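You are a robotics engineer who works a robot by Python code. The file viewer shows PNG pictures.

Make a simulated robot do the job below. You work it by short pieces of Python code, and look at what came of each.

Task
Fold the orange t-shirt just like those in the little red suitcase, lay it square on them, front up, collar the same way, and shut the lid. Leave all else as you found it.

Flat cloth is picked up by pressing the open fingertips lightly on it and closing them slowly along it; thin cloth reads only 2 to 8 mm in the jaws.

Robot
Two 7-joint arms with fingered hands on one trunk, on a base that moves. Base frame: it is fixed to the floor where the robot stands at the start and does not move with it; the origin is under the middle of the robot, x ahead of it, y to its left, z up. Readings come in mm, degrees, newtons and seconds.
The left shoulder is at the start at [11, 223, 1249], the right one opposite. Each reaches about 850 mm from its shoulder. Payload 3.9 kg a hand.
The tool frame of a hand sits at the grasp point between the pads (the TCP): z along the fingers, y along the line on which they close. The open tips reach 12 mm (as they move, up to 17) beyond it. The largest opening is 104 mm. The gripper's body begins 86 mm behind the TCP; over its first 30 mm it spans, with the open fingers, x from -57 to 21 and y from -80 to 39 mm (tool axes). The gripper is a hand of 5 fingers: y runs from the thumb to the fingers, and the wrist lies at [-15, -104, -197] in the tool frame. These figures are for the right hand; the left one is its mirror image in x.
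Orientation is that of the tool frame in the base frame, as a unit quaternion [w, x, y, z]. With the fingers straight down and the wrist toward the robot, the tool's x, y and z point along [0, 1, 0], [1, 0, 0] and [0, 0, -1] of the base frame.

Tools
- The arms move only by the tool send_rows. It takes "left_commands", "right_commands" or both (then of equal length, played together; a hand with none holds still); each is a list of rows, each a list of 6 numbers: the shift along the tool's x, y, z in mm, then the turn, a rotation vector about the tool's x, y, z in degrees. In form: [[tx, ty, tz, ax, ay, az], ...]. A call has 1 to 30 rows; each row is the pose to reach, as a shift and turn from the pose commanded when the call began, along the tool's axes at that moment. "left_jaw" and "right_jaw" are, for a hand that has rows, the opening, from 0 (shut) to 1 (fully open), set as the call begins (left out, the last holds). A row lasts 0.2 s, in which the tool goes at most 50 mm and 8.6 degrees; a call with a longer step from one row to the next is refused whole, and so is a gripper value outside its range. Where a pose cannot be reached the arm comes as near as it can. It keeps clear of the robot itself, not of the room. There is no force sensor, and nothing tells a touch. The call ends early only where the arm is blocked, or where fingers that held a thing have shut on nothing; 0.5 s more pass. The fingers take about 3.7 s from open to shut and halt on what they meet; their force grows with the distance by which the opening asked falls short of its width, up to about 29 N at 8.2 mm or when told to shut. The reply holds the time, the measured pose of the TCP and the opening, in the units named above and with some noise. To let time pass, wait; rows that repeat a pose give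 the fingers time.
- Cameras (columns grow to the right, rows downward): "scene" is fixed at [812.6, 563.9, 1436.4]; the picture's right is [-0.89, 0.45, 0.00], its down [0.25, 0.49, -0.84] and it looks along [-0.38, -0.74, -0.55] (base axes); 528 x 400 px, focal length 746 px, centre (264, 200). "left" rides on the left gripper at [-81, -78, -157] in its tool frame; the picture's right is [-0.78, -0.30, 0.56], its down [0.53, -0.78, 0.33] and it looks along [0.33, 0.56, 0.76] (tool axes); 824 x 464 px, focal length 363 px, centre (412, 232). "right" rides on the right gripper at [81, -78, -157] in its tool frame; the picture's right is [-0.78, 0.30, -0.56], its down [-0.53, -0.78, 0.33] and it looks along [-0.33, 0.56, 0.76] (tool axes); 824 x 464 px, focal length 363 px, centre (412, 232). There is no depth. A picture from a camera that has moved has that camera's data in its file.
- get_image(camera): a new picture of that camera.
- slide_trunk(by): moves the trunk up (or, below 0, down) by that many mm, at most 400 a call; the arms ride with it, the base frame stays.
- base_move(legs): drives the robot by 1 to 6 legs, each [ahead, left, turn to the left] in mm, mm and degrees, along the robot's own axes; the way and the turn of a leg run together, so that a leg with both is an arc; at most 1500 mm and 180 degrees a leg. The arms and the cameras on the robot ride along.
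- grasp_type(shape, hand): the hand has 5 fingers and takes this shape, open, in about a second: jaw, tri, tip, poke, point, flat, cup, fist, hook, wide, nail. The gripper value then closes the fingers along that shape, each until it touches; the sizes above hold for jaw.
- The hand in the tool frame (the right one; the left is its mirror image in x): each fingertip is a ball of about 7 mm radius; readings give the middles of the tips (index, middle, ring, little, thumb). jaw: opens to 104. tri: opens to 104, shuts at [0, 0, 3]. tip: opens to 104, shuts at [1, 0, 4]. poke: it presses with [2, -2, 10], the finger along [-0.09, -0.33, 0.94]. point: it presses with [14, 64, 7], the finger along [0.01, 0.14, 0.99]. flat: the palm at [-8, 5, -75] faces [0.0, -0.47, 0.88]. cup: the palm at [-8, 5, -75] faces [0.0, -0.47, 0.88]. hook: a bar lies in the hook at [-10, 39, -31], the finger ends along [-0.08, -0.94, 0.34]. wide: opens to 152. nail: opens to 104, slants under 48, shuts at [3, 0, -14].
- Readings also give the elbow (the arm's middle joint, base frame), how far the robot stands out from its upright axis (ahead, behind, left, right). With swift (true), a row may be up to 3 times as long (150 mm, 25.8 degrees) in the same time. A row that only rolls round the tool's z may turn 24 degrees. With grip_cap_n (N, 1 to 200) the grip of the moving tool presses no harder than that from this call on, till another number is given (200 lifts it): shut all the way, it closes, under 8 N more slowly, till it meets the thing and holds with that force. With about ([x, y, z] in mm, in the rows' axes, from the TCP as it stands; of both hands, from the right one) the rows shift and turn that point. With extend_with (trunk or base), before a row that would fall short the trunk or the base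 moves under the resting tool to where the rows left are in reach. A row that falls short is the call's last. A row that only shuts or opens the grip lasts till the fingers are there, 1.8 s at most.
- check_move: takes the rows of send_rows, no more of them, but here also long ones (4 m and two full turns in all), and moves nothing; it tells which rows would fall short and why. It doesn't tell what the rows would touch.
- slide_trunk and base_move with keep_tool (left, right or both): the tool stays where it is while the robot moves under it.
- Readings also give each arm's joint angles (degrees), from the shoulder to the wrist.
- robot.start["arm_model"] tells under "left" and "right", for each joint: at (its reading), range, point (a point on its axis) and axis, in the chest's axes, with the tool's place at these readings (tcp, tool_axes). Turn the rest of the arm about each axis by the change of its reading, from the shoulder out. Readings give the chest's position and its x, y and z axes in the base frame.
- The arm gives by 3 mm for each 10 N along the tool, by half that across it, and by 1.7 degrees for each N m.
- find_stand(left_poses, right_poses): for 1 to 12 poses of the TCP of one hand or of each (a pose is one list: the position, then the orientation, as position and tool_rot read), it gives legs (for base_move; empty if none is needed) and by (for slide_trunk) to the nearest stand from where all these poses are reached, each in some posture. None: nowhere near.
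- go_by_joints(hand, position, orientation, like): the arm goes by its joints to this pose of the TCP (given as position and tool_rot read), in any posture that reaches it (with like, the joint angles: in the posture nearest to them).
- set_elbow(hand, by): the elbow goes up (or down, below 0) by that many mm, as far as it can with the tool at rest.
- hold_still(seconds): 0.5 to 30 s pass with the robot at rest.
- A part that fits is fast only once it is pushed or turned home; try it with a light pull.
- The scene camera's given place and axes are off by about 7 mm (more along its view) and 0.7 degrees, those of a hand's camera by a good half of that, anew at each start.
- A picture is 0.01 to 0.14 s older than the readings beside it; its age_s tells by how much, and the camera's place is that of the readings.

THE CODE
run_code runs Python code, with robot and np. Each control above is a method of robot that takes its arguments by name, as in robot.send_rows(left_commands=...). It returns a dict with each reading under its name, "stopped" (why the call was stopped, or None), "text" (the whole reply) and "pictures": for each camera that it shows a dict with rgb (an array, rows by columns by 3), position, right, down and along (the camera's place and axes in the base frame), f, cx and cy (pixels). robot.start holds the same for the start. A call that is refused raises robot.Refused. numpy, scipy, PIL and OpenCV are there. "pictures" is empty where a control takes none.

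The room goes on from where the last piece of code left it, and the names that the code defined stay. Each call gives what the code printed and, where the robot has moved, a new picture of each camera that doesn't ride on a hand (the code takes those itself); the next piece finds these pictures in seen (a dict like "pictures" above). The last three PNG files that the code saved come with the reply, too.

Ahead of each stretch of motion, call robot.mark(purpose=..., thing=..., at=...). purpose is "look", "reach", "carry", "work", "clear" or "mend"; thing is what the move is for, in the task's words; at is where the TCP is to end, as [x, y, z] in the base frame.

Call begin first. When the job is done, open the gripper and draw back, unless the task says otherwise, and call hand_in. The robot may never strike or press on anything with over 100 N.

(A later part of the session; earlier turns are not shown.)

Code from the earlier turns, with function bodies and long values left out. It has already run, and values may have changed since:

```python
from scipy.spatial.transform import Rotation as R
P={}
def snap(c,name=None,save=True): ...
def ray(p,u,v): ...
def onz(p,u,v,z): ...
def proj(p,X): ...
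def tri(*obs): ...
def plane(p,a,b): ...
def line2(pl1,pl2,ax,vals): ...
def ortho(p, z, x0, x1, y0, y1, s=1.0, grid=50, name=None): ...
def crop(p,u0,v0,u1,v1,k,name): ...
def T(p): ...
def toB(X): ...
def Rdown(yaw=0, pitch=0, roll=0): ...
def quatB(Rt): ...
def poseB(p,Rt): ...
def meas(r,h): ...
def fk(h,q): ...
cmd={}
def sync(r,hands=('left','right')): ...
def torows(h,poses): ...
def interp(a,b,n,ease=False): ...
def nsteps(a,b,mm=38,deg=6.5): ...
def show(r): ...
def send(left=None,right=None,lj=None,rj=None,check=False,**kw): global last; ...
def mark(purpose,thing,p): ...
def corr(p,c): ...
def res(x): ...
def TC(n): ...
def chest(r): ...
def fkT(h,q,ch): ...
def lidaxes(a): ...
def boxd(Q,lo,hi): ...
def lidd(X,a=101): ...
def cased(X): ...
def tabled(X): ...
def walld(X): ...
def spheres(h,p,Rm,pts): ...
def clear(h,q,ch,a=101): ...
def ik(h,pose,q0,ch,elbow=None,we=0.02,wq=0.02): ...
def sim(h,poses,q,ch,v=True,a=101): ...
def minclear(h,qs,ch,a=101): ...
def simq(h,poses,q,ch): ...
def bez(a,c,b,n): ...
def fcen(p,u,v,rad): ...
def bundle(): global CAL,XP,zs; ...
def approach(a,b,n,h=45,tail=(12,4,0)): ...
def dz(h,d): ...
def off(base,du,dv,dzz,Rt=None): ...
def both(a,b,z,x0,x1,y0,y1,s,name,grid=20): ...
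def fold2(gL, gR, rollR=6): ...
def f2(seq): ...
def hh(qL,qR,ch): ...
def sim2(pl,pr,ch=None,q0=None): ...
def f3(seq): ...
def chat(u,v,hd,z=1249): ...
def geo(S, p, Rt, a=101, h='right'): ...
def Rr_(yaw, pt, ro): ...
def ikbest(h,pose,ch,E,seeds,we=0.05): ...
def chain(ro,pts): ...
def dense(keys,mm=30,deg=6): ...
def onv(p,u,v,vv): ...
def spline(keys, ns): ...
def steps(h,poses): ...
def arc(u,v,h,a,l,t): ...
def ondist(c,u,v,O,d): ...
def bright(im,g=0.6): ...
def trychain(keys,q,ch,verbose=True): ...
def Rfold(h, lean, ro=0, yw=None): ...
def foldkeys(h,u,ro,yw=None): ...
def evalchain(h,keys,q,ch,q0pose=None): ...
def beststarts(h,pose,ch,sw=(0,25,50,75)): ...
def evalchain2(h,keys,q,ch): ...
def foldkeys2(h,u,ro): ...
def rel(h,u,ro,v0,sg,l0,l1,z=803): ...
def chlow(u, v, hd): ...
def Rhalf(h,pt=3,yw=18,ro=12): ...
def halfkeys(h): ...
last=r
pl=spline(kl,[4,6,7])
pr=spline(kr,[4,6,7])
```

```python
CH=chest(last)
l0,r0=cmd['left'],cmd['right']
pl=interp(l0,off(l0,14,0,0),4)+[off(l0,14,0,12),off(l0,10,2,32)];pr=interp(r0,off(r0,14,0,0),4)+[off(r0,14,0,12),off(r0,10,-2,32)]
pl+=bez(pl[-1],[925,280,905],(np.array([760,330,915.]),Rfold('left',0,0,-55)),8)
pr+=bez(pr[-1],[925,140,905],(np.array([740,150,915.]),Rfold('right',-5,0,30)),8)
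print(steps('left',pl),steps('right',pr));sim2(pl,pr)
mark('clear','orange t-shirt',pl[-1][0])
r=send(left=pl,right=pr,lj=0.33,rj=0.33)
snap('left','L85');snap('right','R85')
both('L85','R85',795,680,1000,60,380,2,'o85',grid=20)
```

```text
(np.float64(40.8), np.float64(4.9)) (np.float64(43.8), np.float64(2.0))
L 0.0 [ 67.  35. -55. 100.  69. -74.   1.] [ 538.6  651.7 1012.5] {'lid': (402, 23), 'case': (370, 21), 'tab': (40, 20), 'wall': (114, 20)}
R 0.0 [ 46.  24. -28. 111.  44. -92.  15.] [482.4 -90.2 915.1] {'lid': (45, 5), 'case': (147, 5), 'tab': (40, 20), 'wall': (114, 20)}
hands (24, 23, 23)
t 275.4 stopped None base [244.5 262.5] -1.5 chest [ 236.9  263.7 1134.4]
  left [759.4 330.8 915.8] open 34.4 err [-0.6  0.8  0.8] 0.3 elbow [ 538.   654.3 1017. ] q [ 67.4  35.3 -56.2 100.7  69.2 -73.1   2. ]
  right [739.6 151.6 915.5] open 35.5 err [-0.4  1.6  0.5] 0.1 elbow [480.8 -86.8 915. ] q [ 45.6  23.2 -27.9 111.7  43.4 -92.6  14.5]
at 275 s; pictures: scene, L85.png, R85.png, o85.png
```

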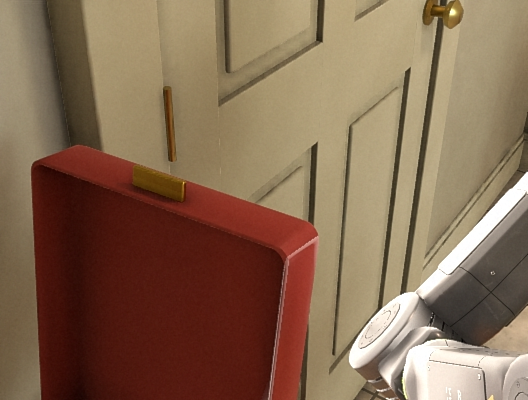

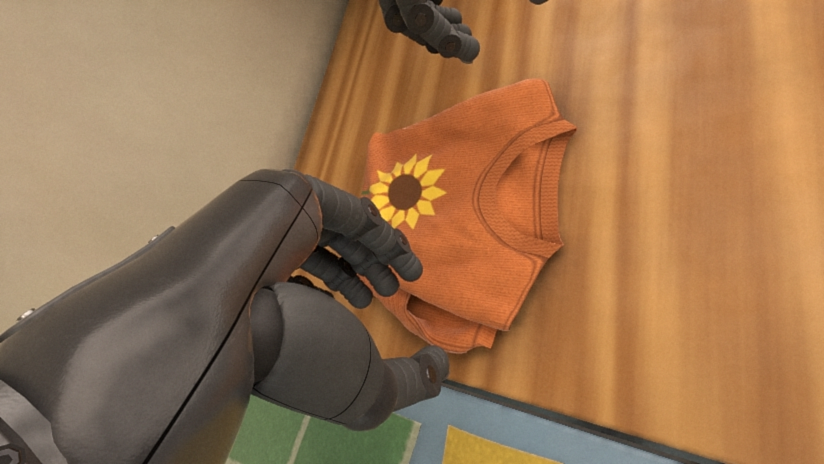

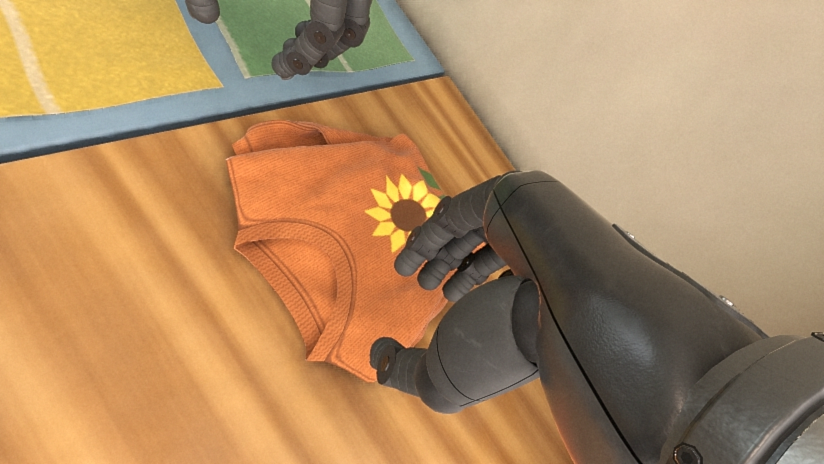

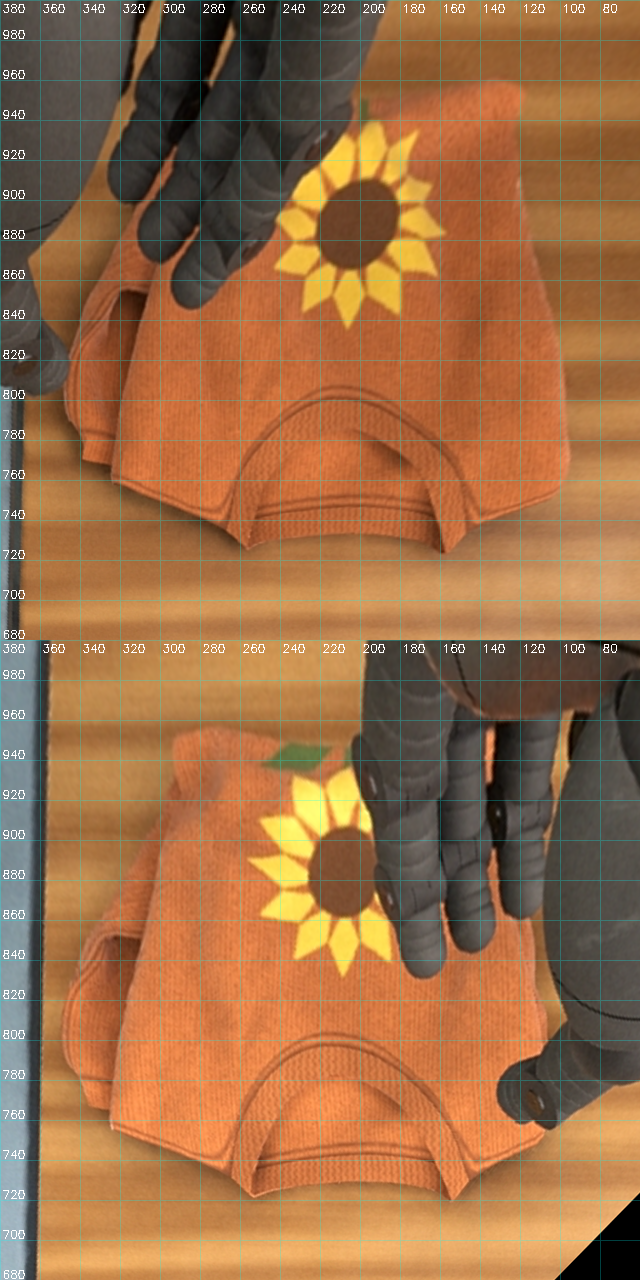

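```python
CH=chest(last)
def keysW(h):
    L_=h=='left';v=268 if L_ else 146
    return [cmd[h],(np.array([935,v,870.]),Rhalf(h,0)),(np.array([942,v,798.5]),Rhalf(h,-6)),(np.array([730,v,798.5]),Rhalf(h,-6)),(np.array([720,v,850.]),Rhalf(h,0)),
      (np.array([555,300 if L_ else 118,850.]),Rhalf(h,0,10,5)),(np.array([550,300 if L_ else 118,795.]),Rhalf(h,5,10,5)),(np.array([640,300 if L_ else 118,930.]),Rhalf(h,8,10,5)),(np.array([760,300 if L_ else 118,985.]),Rhalf(h,15,10,5)),(np.array([950,300 if L_ else 118,805.]),Rhalf(h,15,10,5))]
for h in ('left','right'):
    ks=keysW(h);q=np.array(last[h+'_joint angles'])
    for a,b in zip(ks[:-1],ks[1:]):
        qs,e=simq(h,dense([a,b],50,10),q,CH);q=qs[-1];c=minclear(h,qs,CH)
        print(h,b[0],round(e),q.round(),fkT(h,q,CH)[2][3],c['lid'],c['tab'])
```

```text
left [935. 268. 870.] 0 [ 74.   8. -57.  48.  55. -59.  20.] [ 592.6  506.2 1032.1] (400, 23) (106, 20)
left [942.  268.  798.5] 0 [ 76.  -4. -53.  18.  62. -52.   2.] [ 593.4  439.9 1042.6] (403, 23) (29, 20)
left [730.  268.  798.5] 0 [ 52.  26. -59. 101.  40. -73.  49.] [513.1 606.5 935.3] (350, 23) (29, 20)
left [720. 268. 850.] 0 [ 54.  28. -58. 111.  37. -78.  53.] [517.6 615.3 946.5] (350, 23) (58, 20)
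left [555. 300. 850.] 0 [  45.   29.  -68.  143.   18. -108.   75.] [482.  620.8 911.8] (351, 23) (71, 5)
left [550. 300. 795.] 0 [ 38.  33. -78. 140.   1. -97.  76.] [449.1 641.  898.1] (375, 23) (39, 21)
left [640. 300. 930.] 0 [  57.   27.  -59.  136.   27. -106.   68.] [528.9 613.2 960.3] (354, 23) (73, 21)
left [760. 300. 985.] 0 [ 66.  26. -54. 118.  29. -93.  56.] [ 555.2  607.5 1000.7] (350, 23) (128, 5)
left [950. 300. 805.] 0 [ 63.  13. -60.  60.  24. -47.  42.] [563.8 532.6 973.1] (350, 23) (50, 22)
right [935. 146. 870.] 0 [ 66.   8. -28.  50.  42. -69.  -0.] [564.1  -4.2 994.9] (54, 5) (78, 5)
right [942.  146.  798.5] 0 [ 73.   1. -27.  21.  45. -59. -12.] [ 580.    33.2 1027.6] (80, 5) (29, 20)
right [730.  146.  798.5] 0 [ 33.  21. -27. 103.  38. -84.  20.] [429.1 -76.  869.4] (75, 5) (29, 20)
right [720. 146. 850.] 0 [ 33.  23. -25. 113.  37. -88.  23.] [430.1 -84.6 874. ] (95, 9) (58, 20)
right [555. 118. 850.] 18 [  16.   28.  -25.  144.   24. -105.   36.] [ 341.5 -109.   847.9] (112, 10) (77, 5)
right [550. 118. 795.] 15 [ -2.  32. -28. 144.   8. -82.  35.] [ 251.7 -128.8  850.2] (187, 13) (35, 21)
right [640. 118. 930.] 9 [  31.   23.  -22.  141.   25. -108.   32.] [418.8 -86.3 868.1] (134, 9) (68, 5)
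right [760. 118. 985.] 0 [ 46.  19. -22. 120.  24. -98.  25.] [486.4 -69.2 911.1] (76, 5) (60, 5)
right [950. 118. 805.] 0 [ 51.  10. -28.  62.  22. -50.   9.] [517.3 -13.9 923.9] (83, 5) (50, 22)
at 275 s; pictures: none, as the robot has not moved
```

```python
CH=chest(last)
gL=(np.array([941,266,798.5]),Rhalf('left',-6));gR=(np.array([941,148,798.5]),Rhalf('right',-6))
pl=bez(cmd['left'],[935,275,905],off(gL,2,0,24),10)+[off(gL,2,0,10),off(gL,1,0,2)]
pr=bez(cmd['right'],[935,140,905],off(gR,2,0,24),10)+[off(gR,2,0,10),off(gR,1,0,2)]
pl+=interp(gL,off(gL,-75,0,0),5);pr+=interp(gR,off(gR,-75,0,0),5)
print(steps('left',pl),steps('right',pr));sim2(pl,pr)
t=send(left=pl,right=pr,check=True)
```

```text
(np.float64(35.1), np.float64(4.0)) (np.float64(37.3), np.float64(1.7))
L 0.0 [ 65.  14. -61.  64.  53. -61.  30.] [568.5 541.6 985.1] {'lid': (373, 23), 'case': (365, 21), 'tab': (29, 20), 'wall': (116, 20)}
R 0.0 [ 53.  12. -29.  65.  41. -73.   6.] [521.5 -26.1 932.6] {'lid': (48, 5), 'case': (150, 5), 'tab': (29, 20), 'wall': (116, 20)}
hands (16, 23, 23)
every row is in reach
at 275 s; pictures: scene
```

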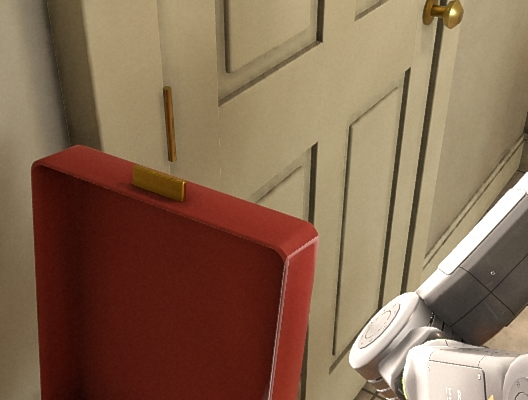

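```python
mark('mend','orange t-shirt',pl[-1][0])
r=send(left=pl,right=pr,lj=0.43,rj=0.43)
snap('left','L86');snap('right','R86')
both('L86','R86',795,640,960,60,380,2,'o86',grid=20)
```

```text
t 279.5 stopped None base [244.5 262.5] -1.5 chest [ 238.3  263.3 1133.8]
  left [865.5 267.  799. ] open 43.8 err [-0.5  1.   0.5] 0.2 elbow [568.  545.9 984. ] q [ 65.2  14.9 -61.1  64.9  53.1 -61.2  30.5]
  right [865.7 149.6 798.5] open 45.2 err [-0.3  1.6  0. ] 0.1 elbow [521.2 -28.2 932. ] q [ 53.   12.5 -29.9  66.4  41.4 -73.6   7.5]
at 279 s; pictures: scene, L86.png, R86.png, o86.png
```

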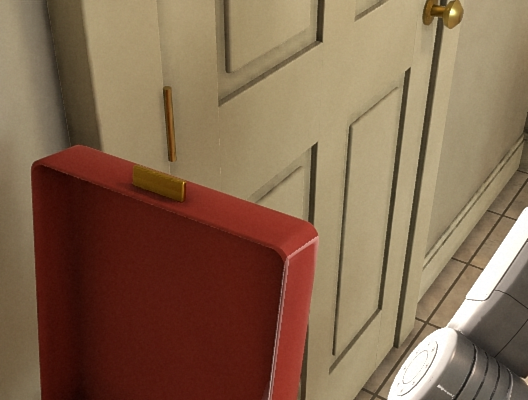

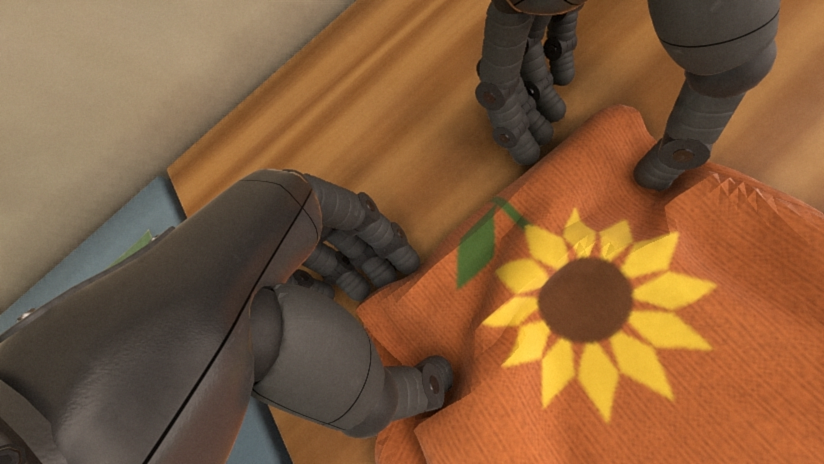

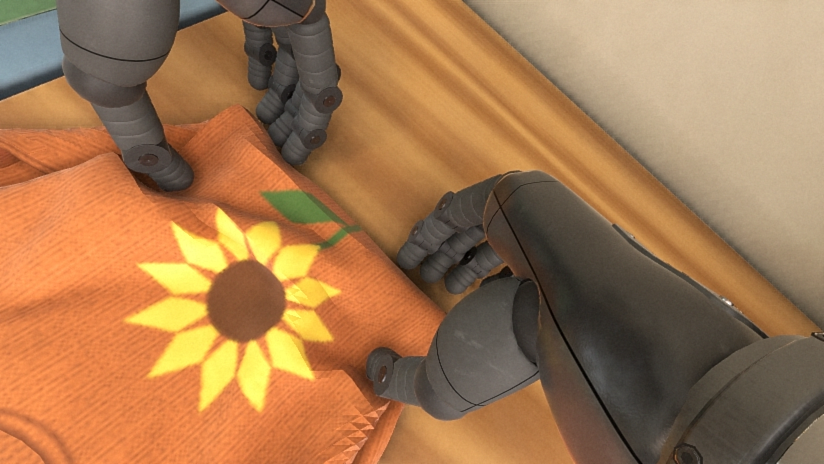

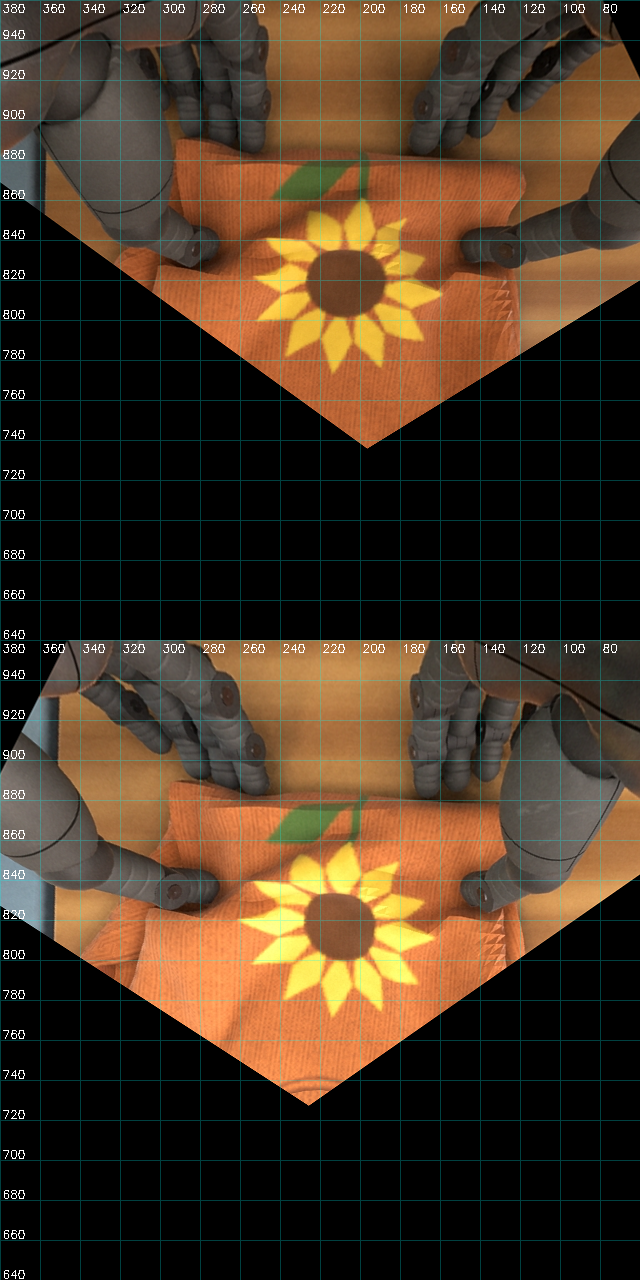

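```python
CH=chest(last)
l0,r0=cmd['left'],cmd['right']
pl=interp(l0,off(l0,-127,-6,0),7);pr=interp(r0,off(r0,-127,-6,0),7)
pl+=[off(pl[-1],4,0,10),off(pl[-1],6,2,30)];pr+=[off(pr[-1],4,0,10),off(pr[-1],6,-2,30)]
pl+=bez(pl[-1],[735,280,885],(np.array([590,315,880.]),Rhalf('left',3,35,5)),7)
pr+=bez(pr[-1],[735,125,885],(np.array([595,105,880.]),Rhalf('right',3,35,5)),7)
print(steps('left',pl),steps('right',pr));sim2(pl,pr)
mark('mend','orange t-shirt',pl[6][0])
r=send(left=pl,right=pr)
snap('left','L87');snap('right','R87')
both('L87','R87',792,500,800,60,380,2,'o87',grid=20)
```

```text
(np.float64(39.9), np.float64(3.1)) (np.float64(37.8), np.float64(3.1))
L 0.0 [ 55.  43. -64. 140.  40. -82.  52.] [488.3 689.  979.3] {'lid': (342, 23), 'case': (365, 21), 'tab': (29, 20), 'wall': (211, 20)}
R 0.0 [ 22.  40. -19. 140.  50. -90.  17.] [ 360.1 -168.   892.2] {'lid': (70, 9), 'case': (145, 8), 'tab': (29, 20), 'wall': (181, 5)}
hands (16, 23, 23)
t 283.8 stopped None base [244.5 262.5] -1.5 chest [ 235.8  263.3 1133.4]
  left [590.  315.4 880.7] open 43.9 err [0.  0.4 0.7] 0.3 elbow [489.9 690.9 982. ] q [ 56.1  43.  -64.6 140.4  40.3 -82.1  52.8]
  right [595.4 105.9 880.2] open 45.8 err [0.4 0.9 0.2] 0.2 elbow [ 360.7 -168.   894. ] q [ 22.4  40.  -19.  139.5  50.1 -89.4  16.8]
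at 284 s; pictures: scene, L87.png, R87.png, o87.png
```

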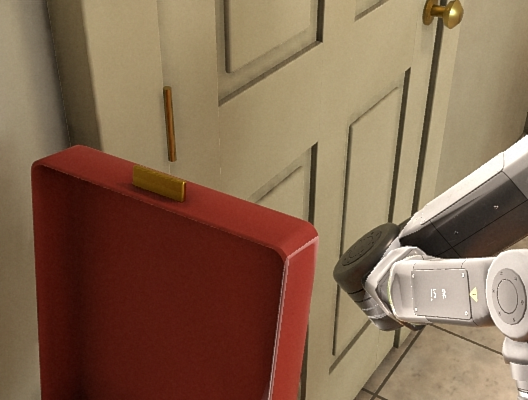

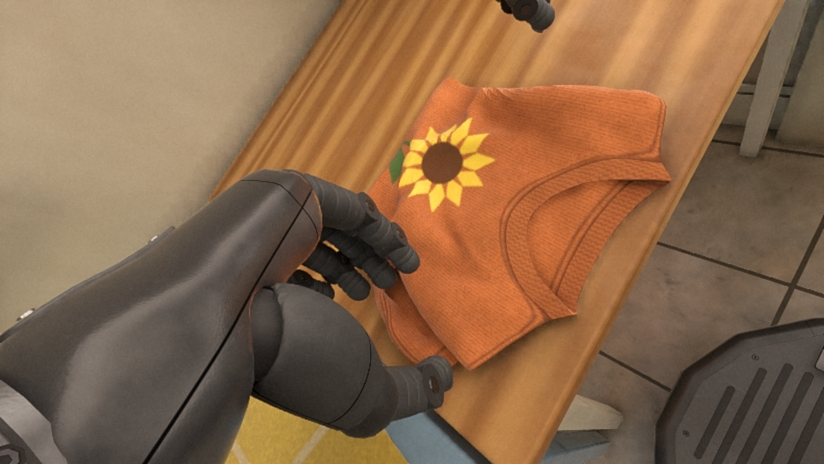

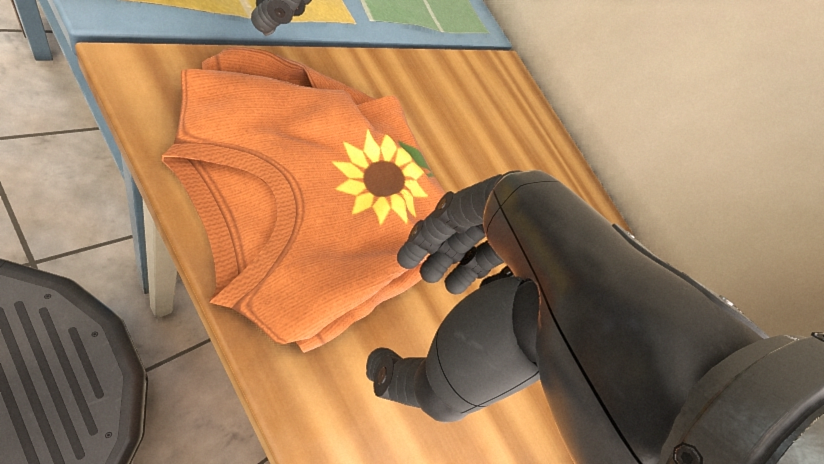

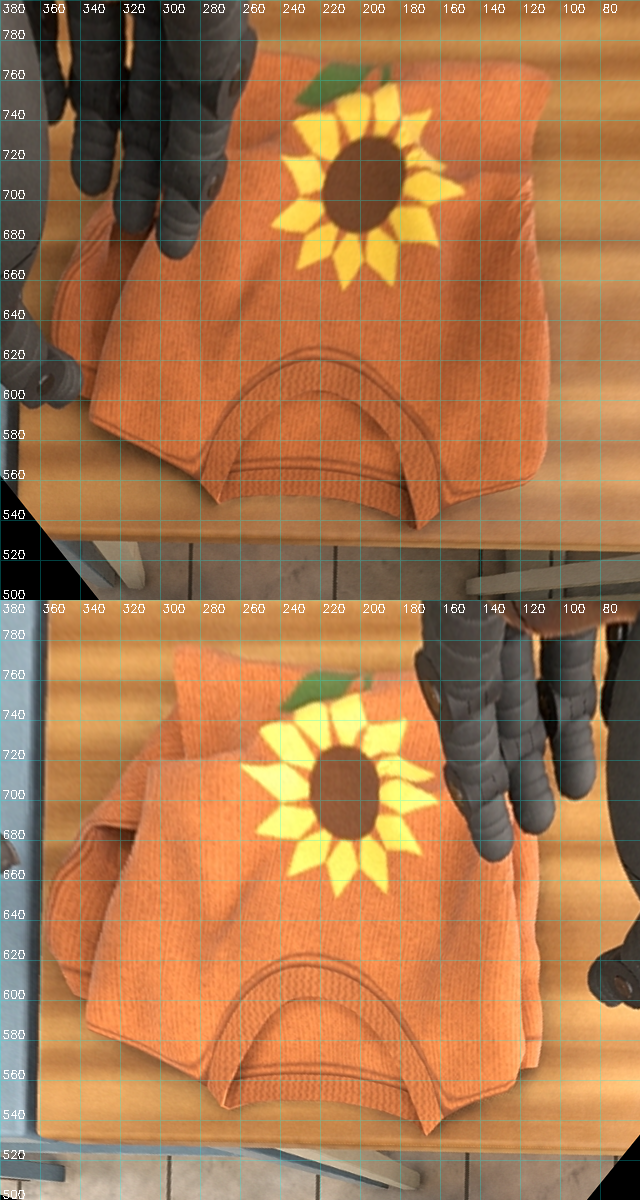

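```python
CH=chest(last)
gL=(np.array([581,301,795.]),Rhalf('left',9,24,4));gR=(np.array([562,139,796.]),Rhalf('right',10,19,4))
pl=approach(cmd['left'],gL,4,h=50,tail=(9,3,0));pr=approach(cmd['right'],gR,4,h=50,tail=(9,3,0))
print(steps('left',pl),steps('right',pr));sim2(pl,pr)
t=send(left=pl,right=pr,check=True)
```

```text
(np.float64(18.6), np.float64(3.2)) (np.float64(26.6), np.float64(4.4))
L 0.0 [ 42.  38. -77. 137.   6. -82.  64.] [453.  667.7 921.8] {'lid': (397, 23), 'case': (409, 21), 'tab': (40, 21), 'wall': (474, 20)}
R 11.0 [  1.  35. -34. 143.   5. -76.  32.] [ 265.8 -140.4  855.6] {'lid': (141, 11), 'case': (235, 20), 'tab': (42, 21), 'wall': (190, 5)}
hands (26, 23, 23)
right hand would fall short: row 2, 3, 4, 5, 6, 7 (row 2: joint 4 at its end (1 is at the shoulder); short by 19.0 mm and 4.0 degrees; another posture of the arm reaches the last pose; with extend_with the robot looks for a place from which the rows are in reach)
at 284 s; pictures: scene
```

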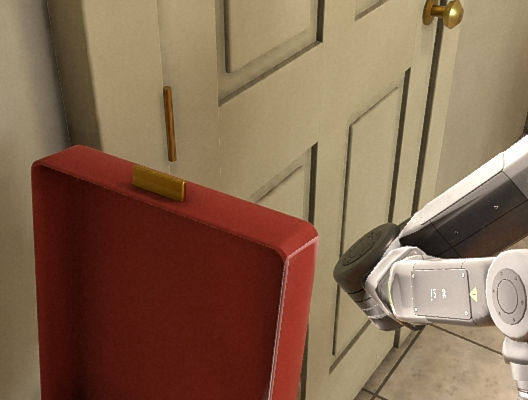

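```python
def openkeys(h,yR=22):
    if h=='left':
        return [cmd[h],off(gL,0,0,25),gL,(np.array([620,297,875.]),Rhalf(h,3,22,4)),(np.array([765,286,935.]),Rhalf(h,3,20,5)),(np.array([895,276,880.]),Rhalf(h,3,16,5)),(np.array([945,272,803.]),Rhalf(h,3,14,6))]
    g=(gR[0],Rhalf(h,10,yR,4))
    return [cmd[h],off(g,0,0,25),g,(np.array([605,133,880.]),Rhalf(h,0,yR,4)),(np.array([755,121,942.]),Rhalf(h,3,20,5)),(np.array([888,109,885.]),Rhalf(h,3,16,5)),(np.array([940,103,803.]),Rhalf(h,3,14,6))]
for dzt in (0,35,55):
    ch=(CH[0]+[-dzt*0.17,0,dzt],R.from_euler('y',-4.3*dzt/115,degrees=True).as_matrix()@CH[1]);print(dzt)
    for h in ('left','right'):
        ks=openkeys(h,25);q,_=ik(h,ks[0],last[h+'_joint angles'],ch)
        print('  ',h,evalchain2(h,ks,q,ch))
```

```text
0
   left ('e0', [100, 28, 70, 3, 120, 23, 108], (353, 23), 147, (65, 21))
   right ('e9', [67, 33, 115, 0, 114, 15, 145], (52, 5), 153, (62, 21))
35
   left ('e0', [102, 24, 70, 7, 120, 28, 109], (353, 23), 147, (65, 21))
   right ('e0', [61, 30, 117, 3, 119, 20, 150], (67, 7), 153, (67, 21))
55
   left ('e0', [100, 21, 70, 9, 118, 32, 109], (353, 23), 147, (65, 21))
   right ('e0', [59, 29, 118, 7, 121, 23, 152], (72, 7), 153, (67, 21))
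at 284 s; pictures: none, as the robot has not moved
```

```python
mark('mend','orange t-shirt',gL[0])
r=robot.slide_trunk(by=55,keep_tool='both');last=r;sync(r);show(r);CH=chest(r)
gR=(gR[0],Rhalf('right',10,23,4))
pl=approach(cmd['left'],gL,4,h=50,tail=(9,3,0));pr=approach(cmd['right'],gR,4,h=50,tail=(9,3,0))
print(steps('left',pl),steps('right',pr));sim2(pl,pr)
t=send(left=pl,right=pr,check=True)
if 'every row' in t:
    r=send(left=pl,right=pr,lj=0.3,rj=0.3)
    snap('left','L88');snap('right','R88')
```

```text
t 285.4 stopped None base [244.5 262.5] -1.5 chest [ 222.5  263.7 1188.4]
  left [588.9 315.9 880.1] open 43.9 err [0. 0. 0.] 0.0 elbow [ 458.   695.8 1022. ] q [ 48.1  44.4 -70.1 134.5  31.8 -72.7  50.9]
  right [595.  105.9 879.3] open 45.8 err [0. 0. 0.] 0.0 elbow [ 317.5 -164.5  939. ] q [ 12.5  39.6 -21.7 133.3  43.7 -79.2  11. ]
(np.float64(18.7), np.float64(3.1)) (np.float64(26.2), np.float64(3.6))
L 0.0 [ 34.  38. -77. 128.   0. -72.  63.] [418.4 668.6 962.9] {'lid': (397, 23), 'case': (409, 21), 'tab': (40, 21), 'wall': (474, 20)}
R 0.0 [ -8.  31. -29. 133.   7. -63.  20.] [ 220.3 -119.1  901.8] {'lid': (144, 13), 'case': (236, 20), 'tab': (42, 21), 'wall': (195, 5)}
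hands (35, 23, 23)
every row is in reach
t 287.9 stopped None base [244.5 262.5] -1.5 chest [ 221.3  263.8 1188.5]
  left [580.9 301.1 795.5] open 31.9 err [-0.1  0.1  0.5] 0.4 elbow [418.  669.5 960. ] q [ 33.2  38.2 -76.7 127.9   0.1 -72.3  62.4]
  right [562.5 139.5 796.7] open 31.8 err [0.5 0.5 0.7] 0.3 elbow [ 222.3 -121.   904. ] q [ -7.7  31.3 -29.5 133.4   7.4 -63.   20.3]
at 288 s; pictures: scene, L88.png, R88.png
```

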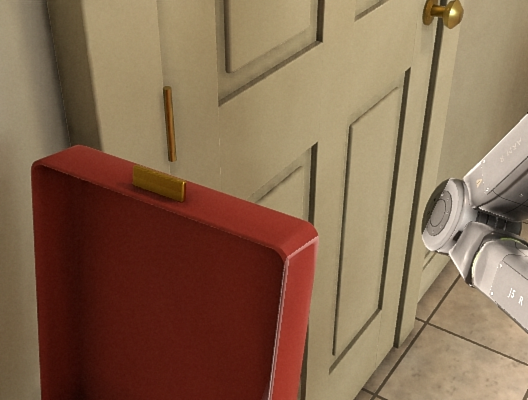

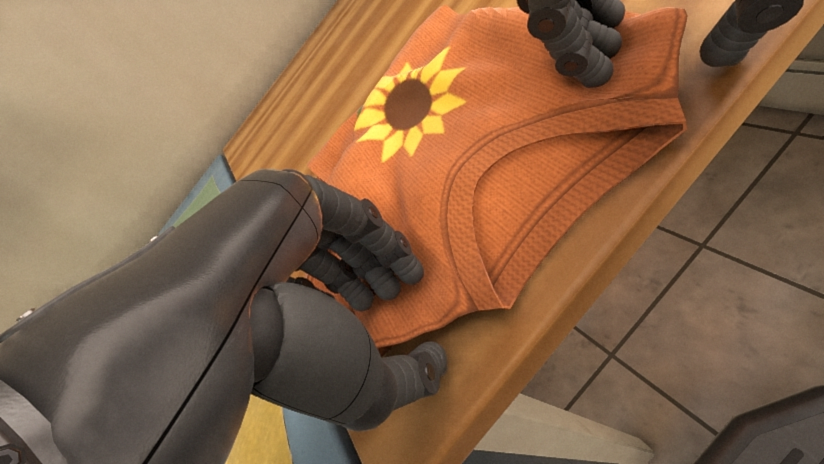

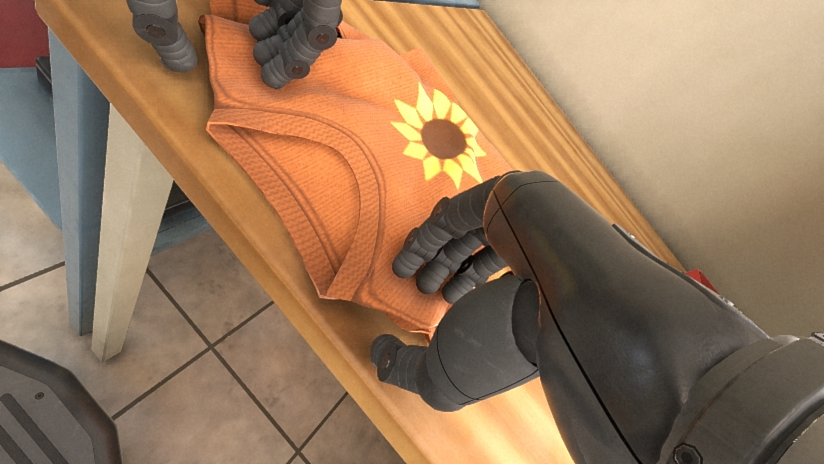

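```python
g2L=off(gL,-2,1,-2);g2R=off(gR,-3,-1,-2)
r=send(left=interp(gL,g2L,6),right=interp(gR,g2R,6),lj=0,rj=0,grip_cap_n=18)
kl=[g2L,(np.array([590,300,835.]),Rhalf('left',6,24,4)),(np.array([640,295,895.]),Rhalf('left',3,22,4))]
kr=[g2R,(np.array([571,137,838.]),Rhalf('right',6,23,4)),(np.array([625,131,902.]),Rhalf('right',2,22,4))]
pl=spline(kl,[3,4]);pr=spline(kr,[3,4])
mark('mend','orange t-shirt',[945,272,803])
r=send(left=pl,right=pr)
snap('left','L89');snap('right','R89')
```

```text
t 291.6 stopped None base [244.6 262.5] -1.5 chest [ 221.2  264.1 1188.5]
  left [580.1 302.  795.6] open 0.0 err [1.1 0.  2.6] 0.6 elbow [417.1 670.  960. ] q [ 33.   38.4 -76.7 128.1  -0.2 -72.1  62.5]
  right [561.3 139.6 798. ] open 0.0 err [2.3 1.6 4. ] 0.7 elbow [ 220.5 -122.3  905. ] q [ -8.1  31.5 -29.4 133.8   7.2 -62.6  20.4]
t 293.7 stopped None base [244.5 262.5] -1.5 chest [ 222.5  263.8 1189.1]
  left [640.9 294.8 895. ] open 0.0 err [ 0.9 -0.2  0. ] 0.4 elbow [ 486.7  646.2 1004. ] q [ 49.2  33.6 -65.3 126.4  28.2 -83.9  56.9]
  right [626.5 131.4 902.2] open 0.0 err [1.5 0.4 0.2] 0.3 elbow [ 359.6 -101.1  911. ] q [ 19.3  26.4 -24.5 132.2  28.7 -93.2  21.2]
at 294 s; pictures: scene, L89.png, R89.png
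```

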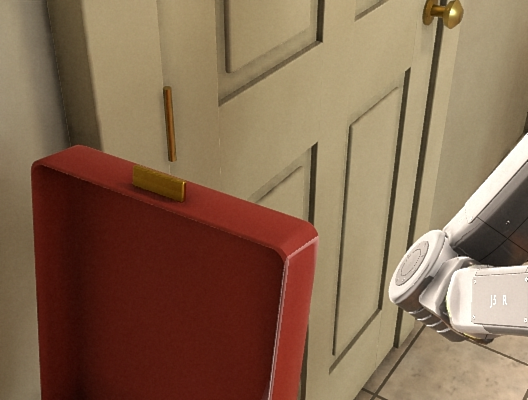

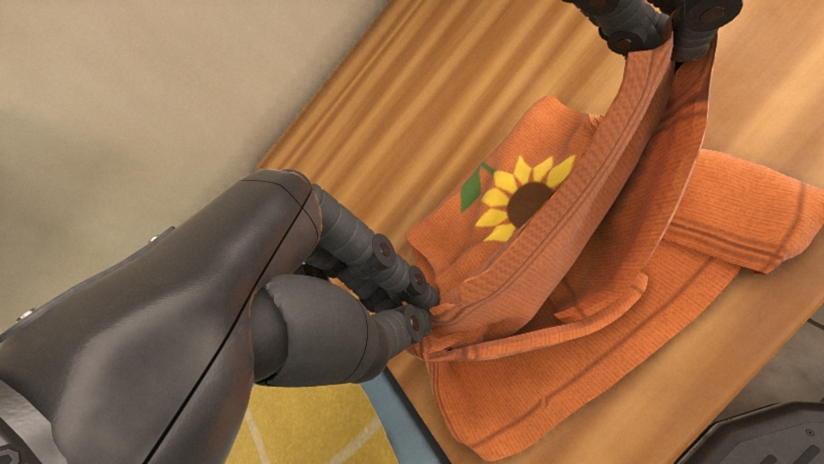

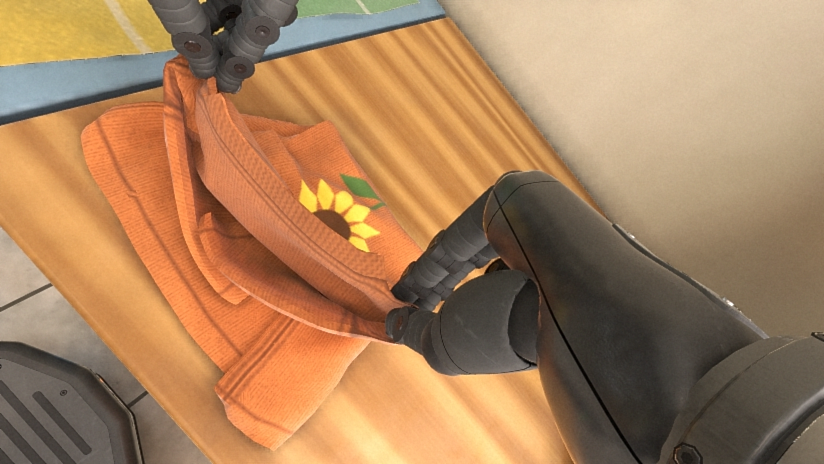

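```python
CH=chest(last)
kl=[cmd['left'],(np.array([765,286,935.]),Rhalf('left',3,20,5)),(np.array([885,277,880.]),Rhalf('left',3,16,5)),(np.array([944,272,804.]),Rhalf('left',3,14,6))]
kr=[cmd['right'],(np.array([755,121,944.]),Rhalf('right',3,20,5)),(np.array([880,110,886.]),Rhalf('right',3,16,5)),(np.array([942,104,804.]),Rhalf('right',3,14,6))]
pl=spline(kl,[6,6,6]);pr=spline(kr,[6,6,6]);print(steps('left',pl),steps('right',pr));sim2(pl,pr)
r=send(left=pl,right=pr)
snap('left','L90');snap('right','R90')
```

```text
(np.float64(23.2), np.float64(0.7)) (np.float64(24.2), np.float64(0.7))
L 0.0 [ 67.  -4. -58.  22.  47. -39.  14.] [ 566.5  438.9 1064. ] {'lid': (352, 23), 'case': (353, 23), 'tab': (47, 21), 'wall': (123, 20)}
R 0.0 [ 59.   5. -25.  32.  35. -48. -10.] [ 539.8   13.1 1028.1] {'lid': (73, 7), 'case': (171, 16), 'tab': (47, 21), 'wall': (125, 20)}
hands (17, 23, 23)
t 298.9 stopped None base [244.5 262.5] -1.5 chest [ 225.5  263.3 1189.4]
  left [946.9 270.  802.5] open 0.0 err [ 2.9 -2.  -1.5] 0.5 elbow [ 568.1  440.1 1064. ] q [ 67.3  -3.7 -58.5  22.7  46.6 -39.1  14.4]
  right [943.3 104.  806.2] open 0.0 err [1.3 0.  2.2] 0.1 elbow [ 537.8    9.6 1022. ] q [ 57.9   5.5 -25.1  36.   33.8 -49.5  -8. ]
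at 299 s; pictures: scene, L90.png, R90.png
```

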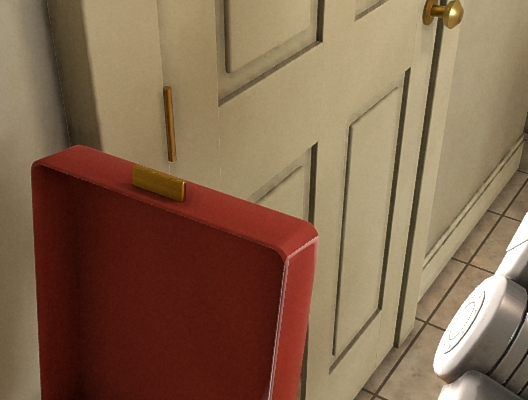

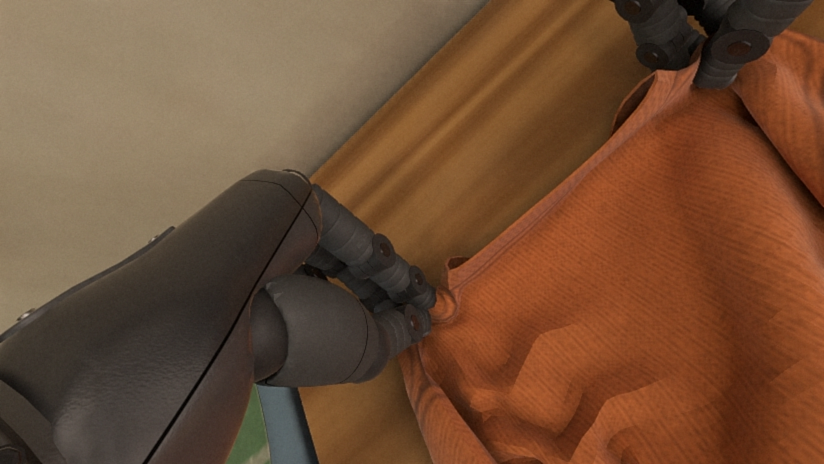

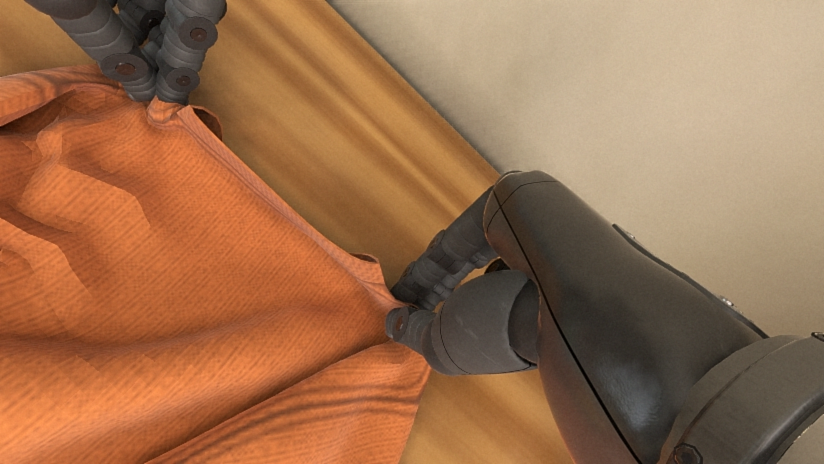

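```python
CH=chest(last)
l0,r0=cmd['left'],cmd['right']
pl=interp(l0,(l0[0]+[8,0,0],Rhalf('left',7,14,6)),4);pr=interp(r0,(r0[0]+[8,0,0],Rhalf('right',7,14,6)),4)
pl+=[off(pl[-1],0,0,12),off(pl[-1],-4,2,34)];pr+=[off(pr[-1],0,0,12),off(pr[-1],-4,-2,34)]
pl+=bez(pl[-1],[925,285,925],(np.array([735,335,950.]),Rfold('left',0,0,-60)),9)
pr+=bez(pr[-1],[925,105,925],(np.array([690,95,945.]),Rfold('right',0,0,25)),9)
print(steps('left',pl),steps('right',pr));sim2(pl,pr)
mark('clear','orange t-shirt',pl[-1][0])
r=send(left=pl,right=pr,lj=0.33,rj=0.33)
snap('left','L91');snap('right','R91')
both('L91','R91',790,520,1040,-60,440,1.4,'o91',grid=20)
```

```text
(np.float64(42.0), np.float64(5.1)) (np.float64(49.9), np.float64(1.5))
L 0.0 [ 62.  37. -57. 101.  72. -70.  -5.] [ 515.5  662.5 1065.4] {'lid': (372, 23), 'case': (350, 23), 'tab': (47, 21), 'wall': (118, 20)}
R 0.0 [ 33.  27. -22. 121.  38. -97.  13.] [ 423.  -109.9  946.7] {'lid': (62, 7), 'case': (170, 16), 'tab': (47, 21), 'wall': (120, 20)}
hands (18, 23, 23)
t 303.0 stopped None base [244.5 262.5] -1.5 chest [ 223.5  264.  1190.2]
  left [735.5 334.5 950.2] open 33.8 err [ 0.5 -0.5  0.2] 0.4 elbow [ 520.5  673.9 1097. ] q [ 69.4  39.7 -67.1 100.6  76.6 -64.   -3.1]
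  right [689.9  96.1 946.6] open 33.8 err [-0.1  1.1  1.6] 0.3 elbow [ 421.  -107.3  947. ] q [ 33.   27.1 -21.4 120.9  37.9 -97.3  13.3]
at 303 s; pictures: scene, L91.png, R91.png, o91.png
```

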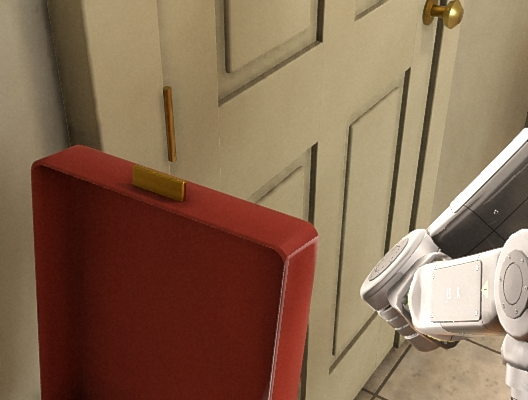

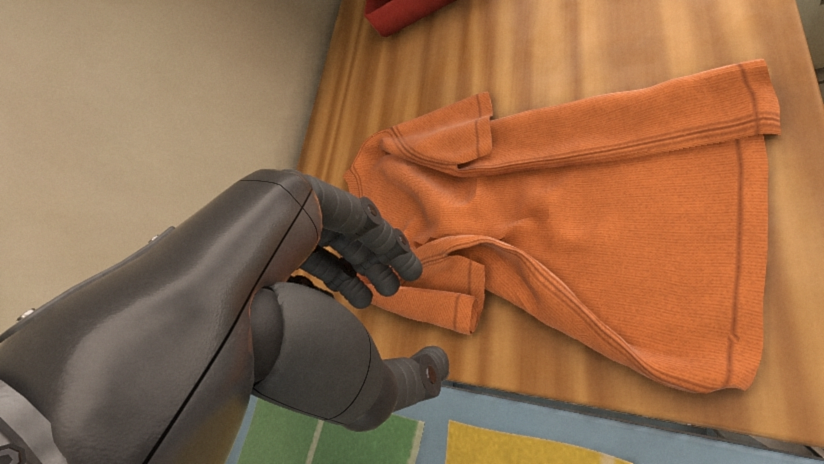

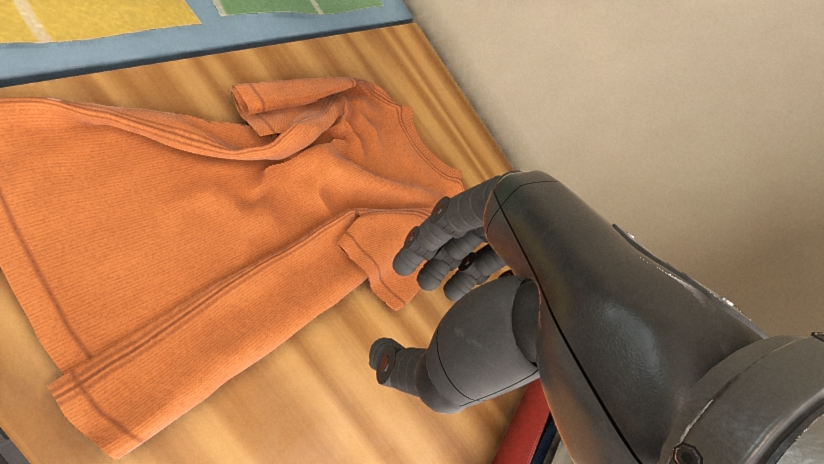

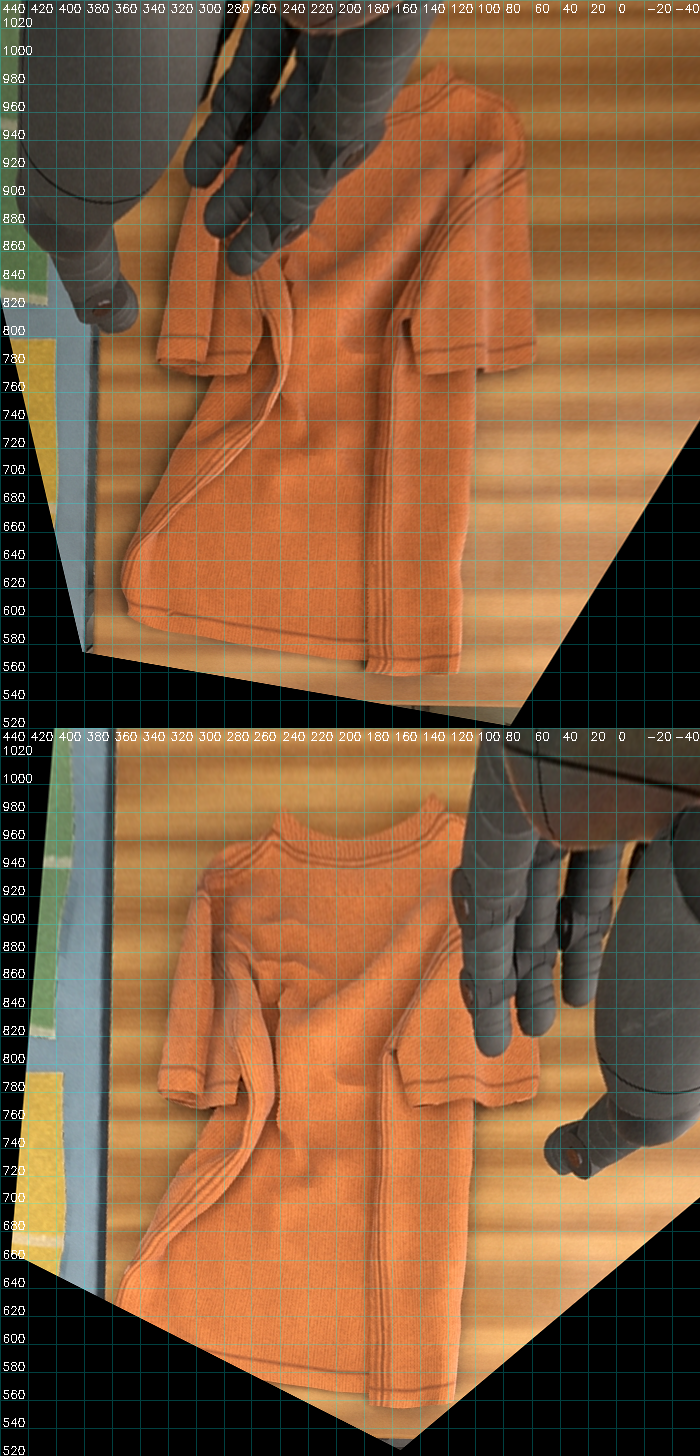

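```python
CH=chest(last)
aR=(np.array([785,70,862.]),Rdown(50,0,0));aL=(np.array([622,338,862.]),Rdown(-78,0,0))
pl=interp(cmd['left'],aL,7,True);pr=interp(cmd['right'],aR,7,True)
print(steps('left',pl),steps('right',pr));qL,qR=sim2(pl,pr)
kR=[aR,(np.array([785,70,792.]),Rdown(50,0,0)),(np.array([840,150,880.]),Rdown(50,8,0)),(np.array([892,247,812.]),Rdown(52,16,0))]
kL=[aL,(np.array([622,338,792.]),Rdown(-78,0,0)),(np.array([616,285,845.]),Rdown(-82,0,0)),(np.array([610,230,803.]),Rdown(-86,0,0))]
a=spline(kL,[3,4,4]);b=spline(kR,[3,4,4]);sim2(a,b,q0=(qL,qR))
crop(P['L91'],370,70,560,350,4,'c91')
```

```text
(np.float64(25.5), np.float64(3.2)) (np.float64(22.9), np.float64(4.4))
L 0.0 [ 57.  48. -72. 115.  75. -55. -16.] [ 469.5  709.2 1061.6] {'lid': (420, 21), 'case': (430, 21), 'tab': (103, 21), 'wall': (333, 20)}
R 0.0 [ 40.  25. -24.  84.  55. -79. -30.] [452.2 -98.6 965.5] {'lid': (29, 9), 'case': (172, 22), 'tab': (103, 21), 'wall': (238, 5)}
hands (159, 21, 21)
L 0.0 [ 55.  29. -79. 103.  67. -54. -17.] [ 510.3  618.4 1014.2] {'lid': (315, 21), 'case': (317, 20), 'tab': (33, 21), 'wall': (440, 20)}
R 0.0 [ 51.   0. -25.  44.  57. -50. -50.] [515.6  39.8 989.3] {'lid': (30, 9), 'case': (136, 11), 'tab': (33, 21), 'wall': (171, 20)}
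hands (71, 16, 23)
at 303 s; pictures: c91.png
```

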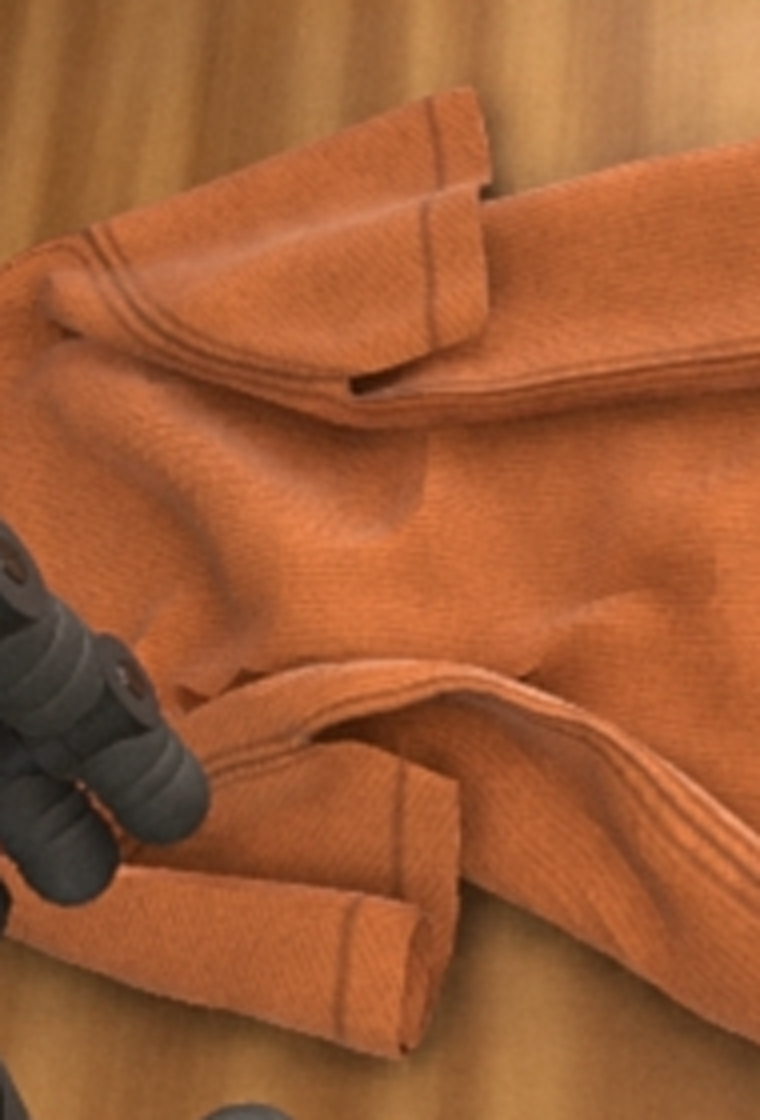

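```python
aR=(np.array([783,76,858.]),Rdown(20,0,0));aL=(np.array([622,338,858.]),Rdown(-78,0,0))
pl=interp(cmd['left'],aL,7,True);pr=interp(cmd['right'],aR,7,True)
qL,qR=sim2(pl,pr)
mark('mend','orange t-shirt',[785,74,792])
r=send(left=pl,right=pr,lj=0.3,rj=0.3)
snap('left','L92');snap('right','R92')
both('L92','R92',786,540,980,20,400,1.5,'o92',grid=20)
```

```text
L 0.0 [ 57.  48. -73. 115.  75. -55. -16.] [ 468.9  708.9 1060.1] {'lid': (420, 21), 'case': (429, 21), 'tab': (99, 21), 'wall': (333, 20)}
R 0.0 [ 34.  23. -25.  95.  32. -78.   5.] [431.9 -85.5 942.2] {'lid': (65, 9), 'case': (176, 20), 'tab': (99, 21), 'wall': (242, 5)}
hands (158, 19, 23)
t 305.6 stopped None base [244.5 262.5] -1.5 chest [ 223.4  264.2 1190.2]
  left [622.9 338.2 858.2] open 31.8 err [0.9 0.2 0.2] 0.2 elbow [ 469.2  708.9 1057. ] q [ 55.9  47.4 -71.6 114.7  74.7 -55.8 -16.4]
  right [783.   76.5 859.5] open 31.1 err [-0.   0.5  1.5] 0.3 elbow [432.4 -86.1 943. ] q [ 34.2  23.1 -24.4  95.7  31.8 -78.6   5.7]
at 306 s; pictures: scene, L92.png, R92.png, o92.png
```

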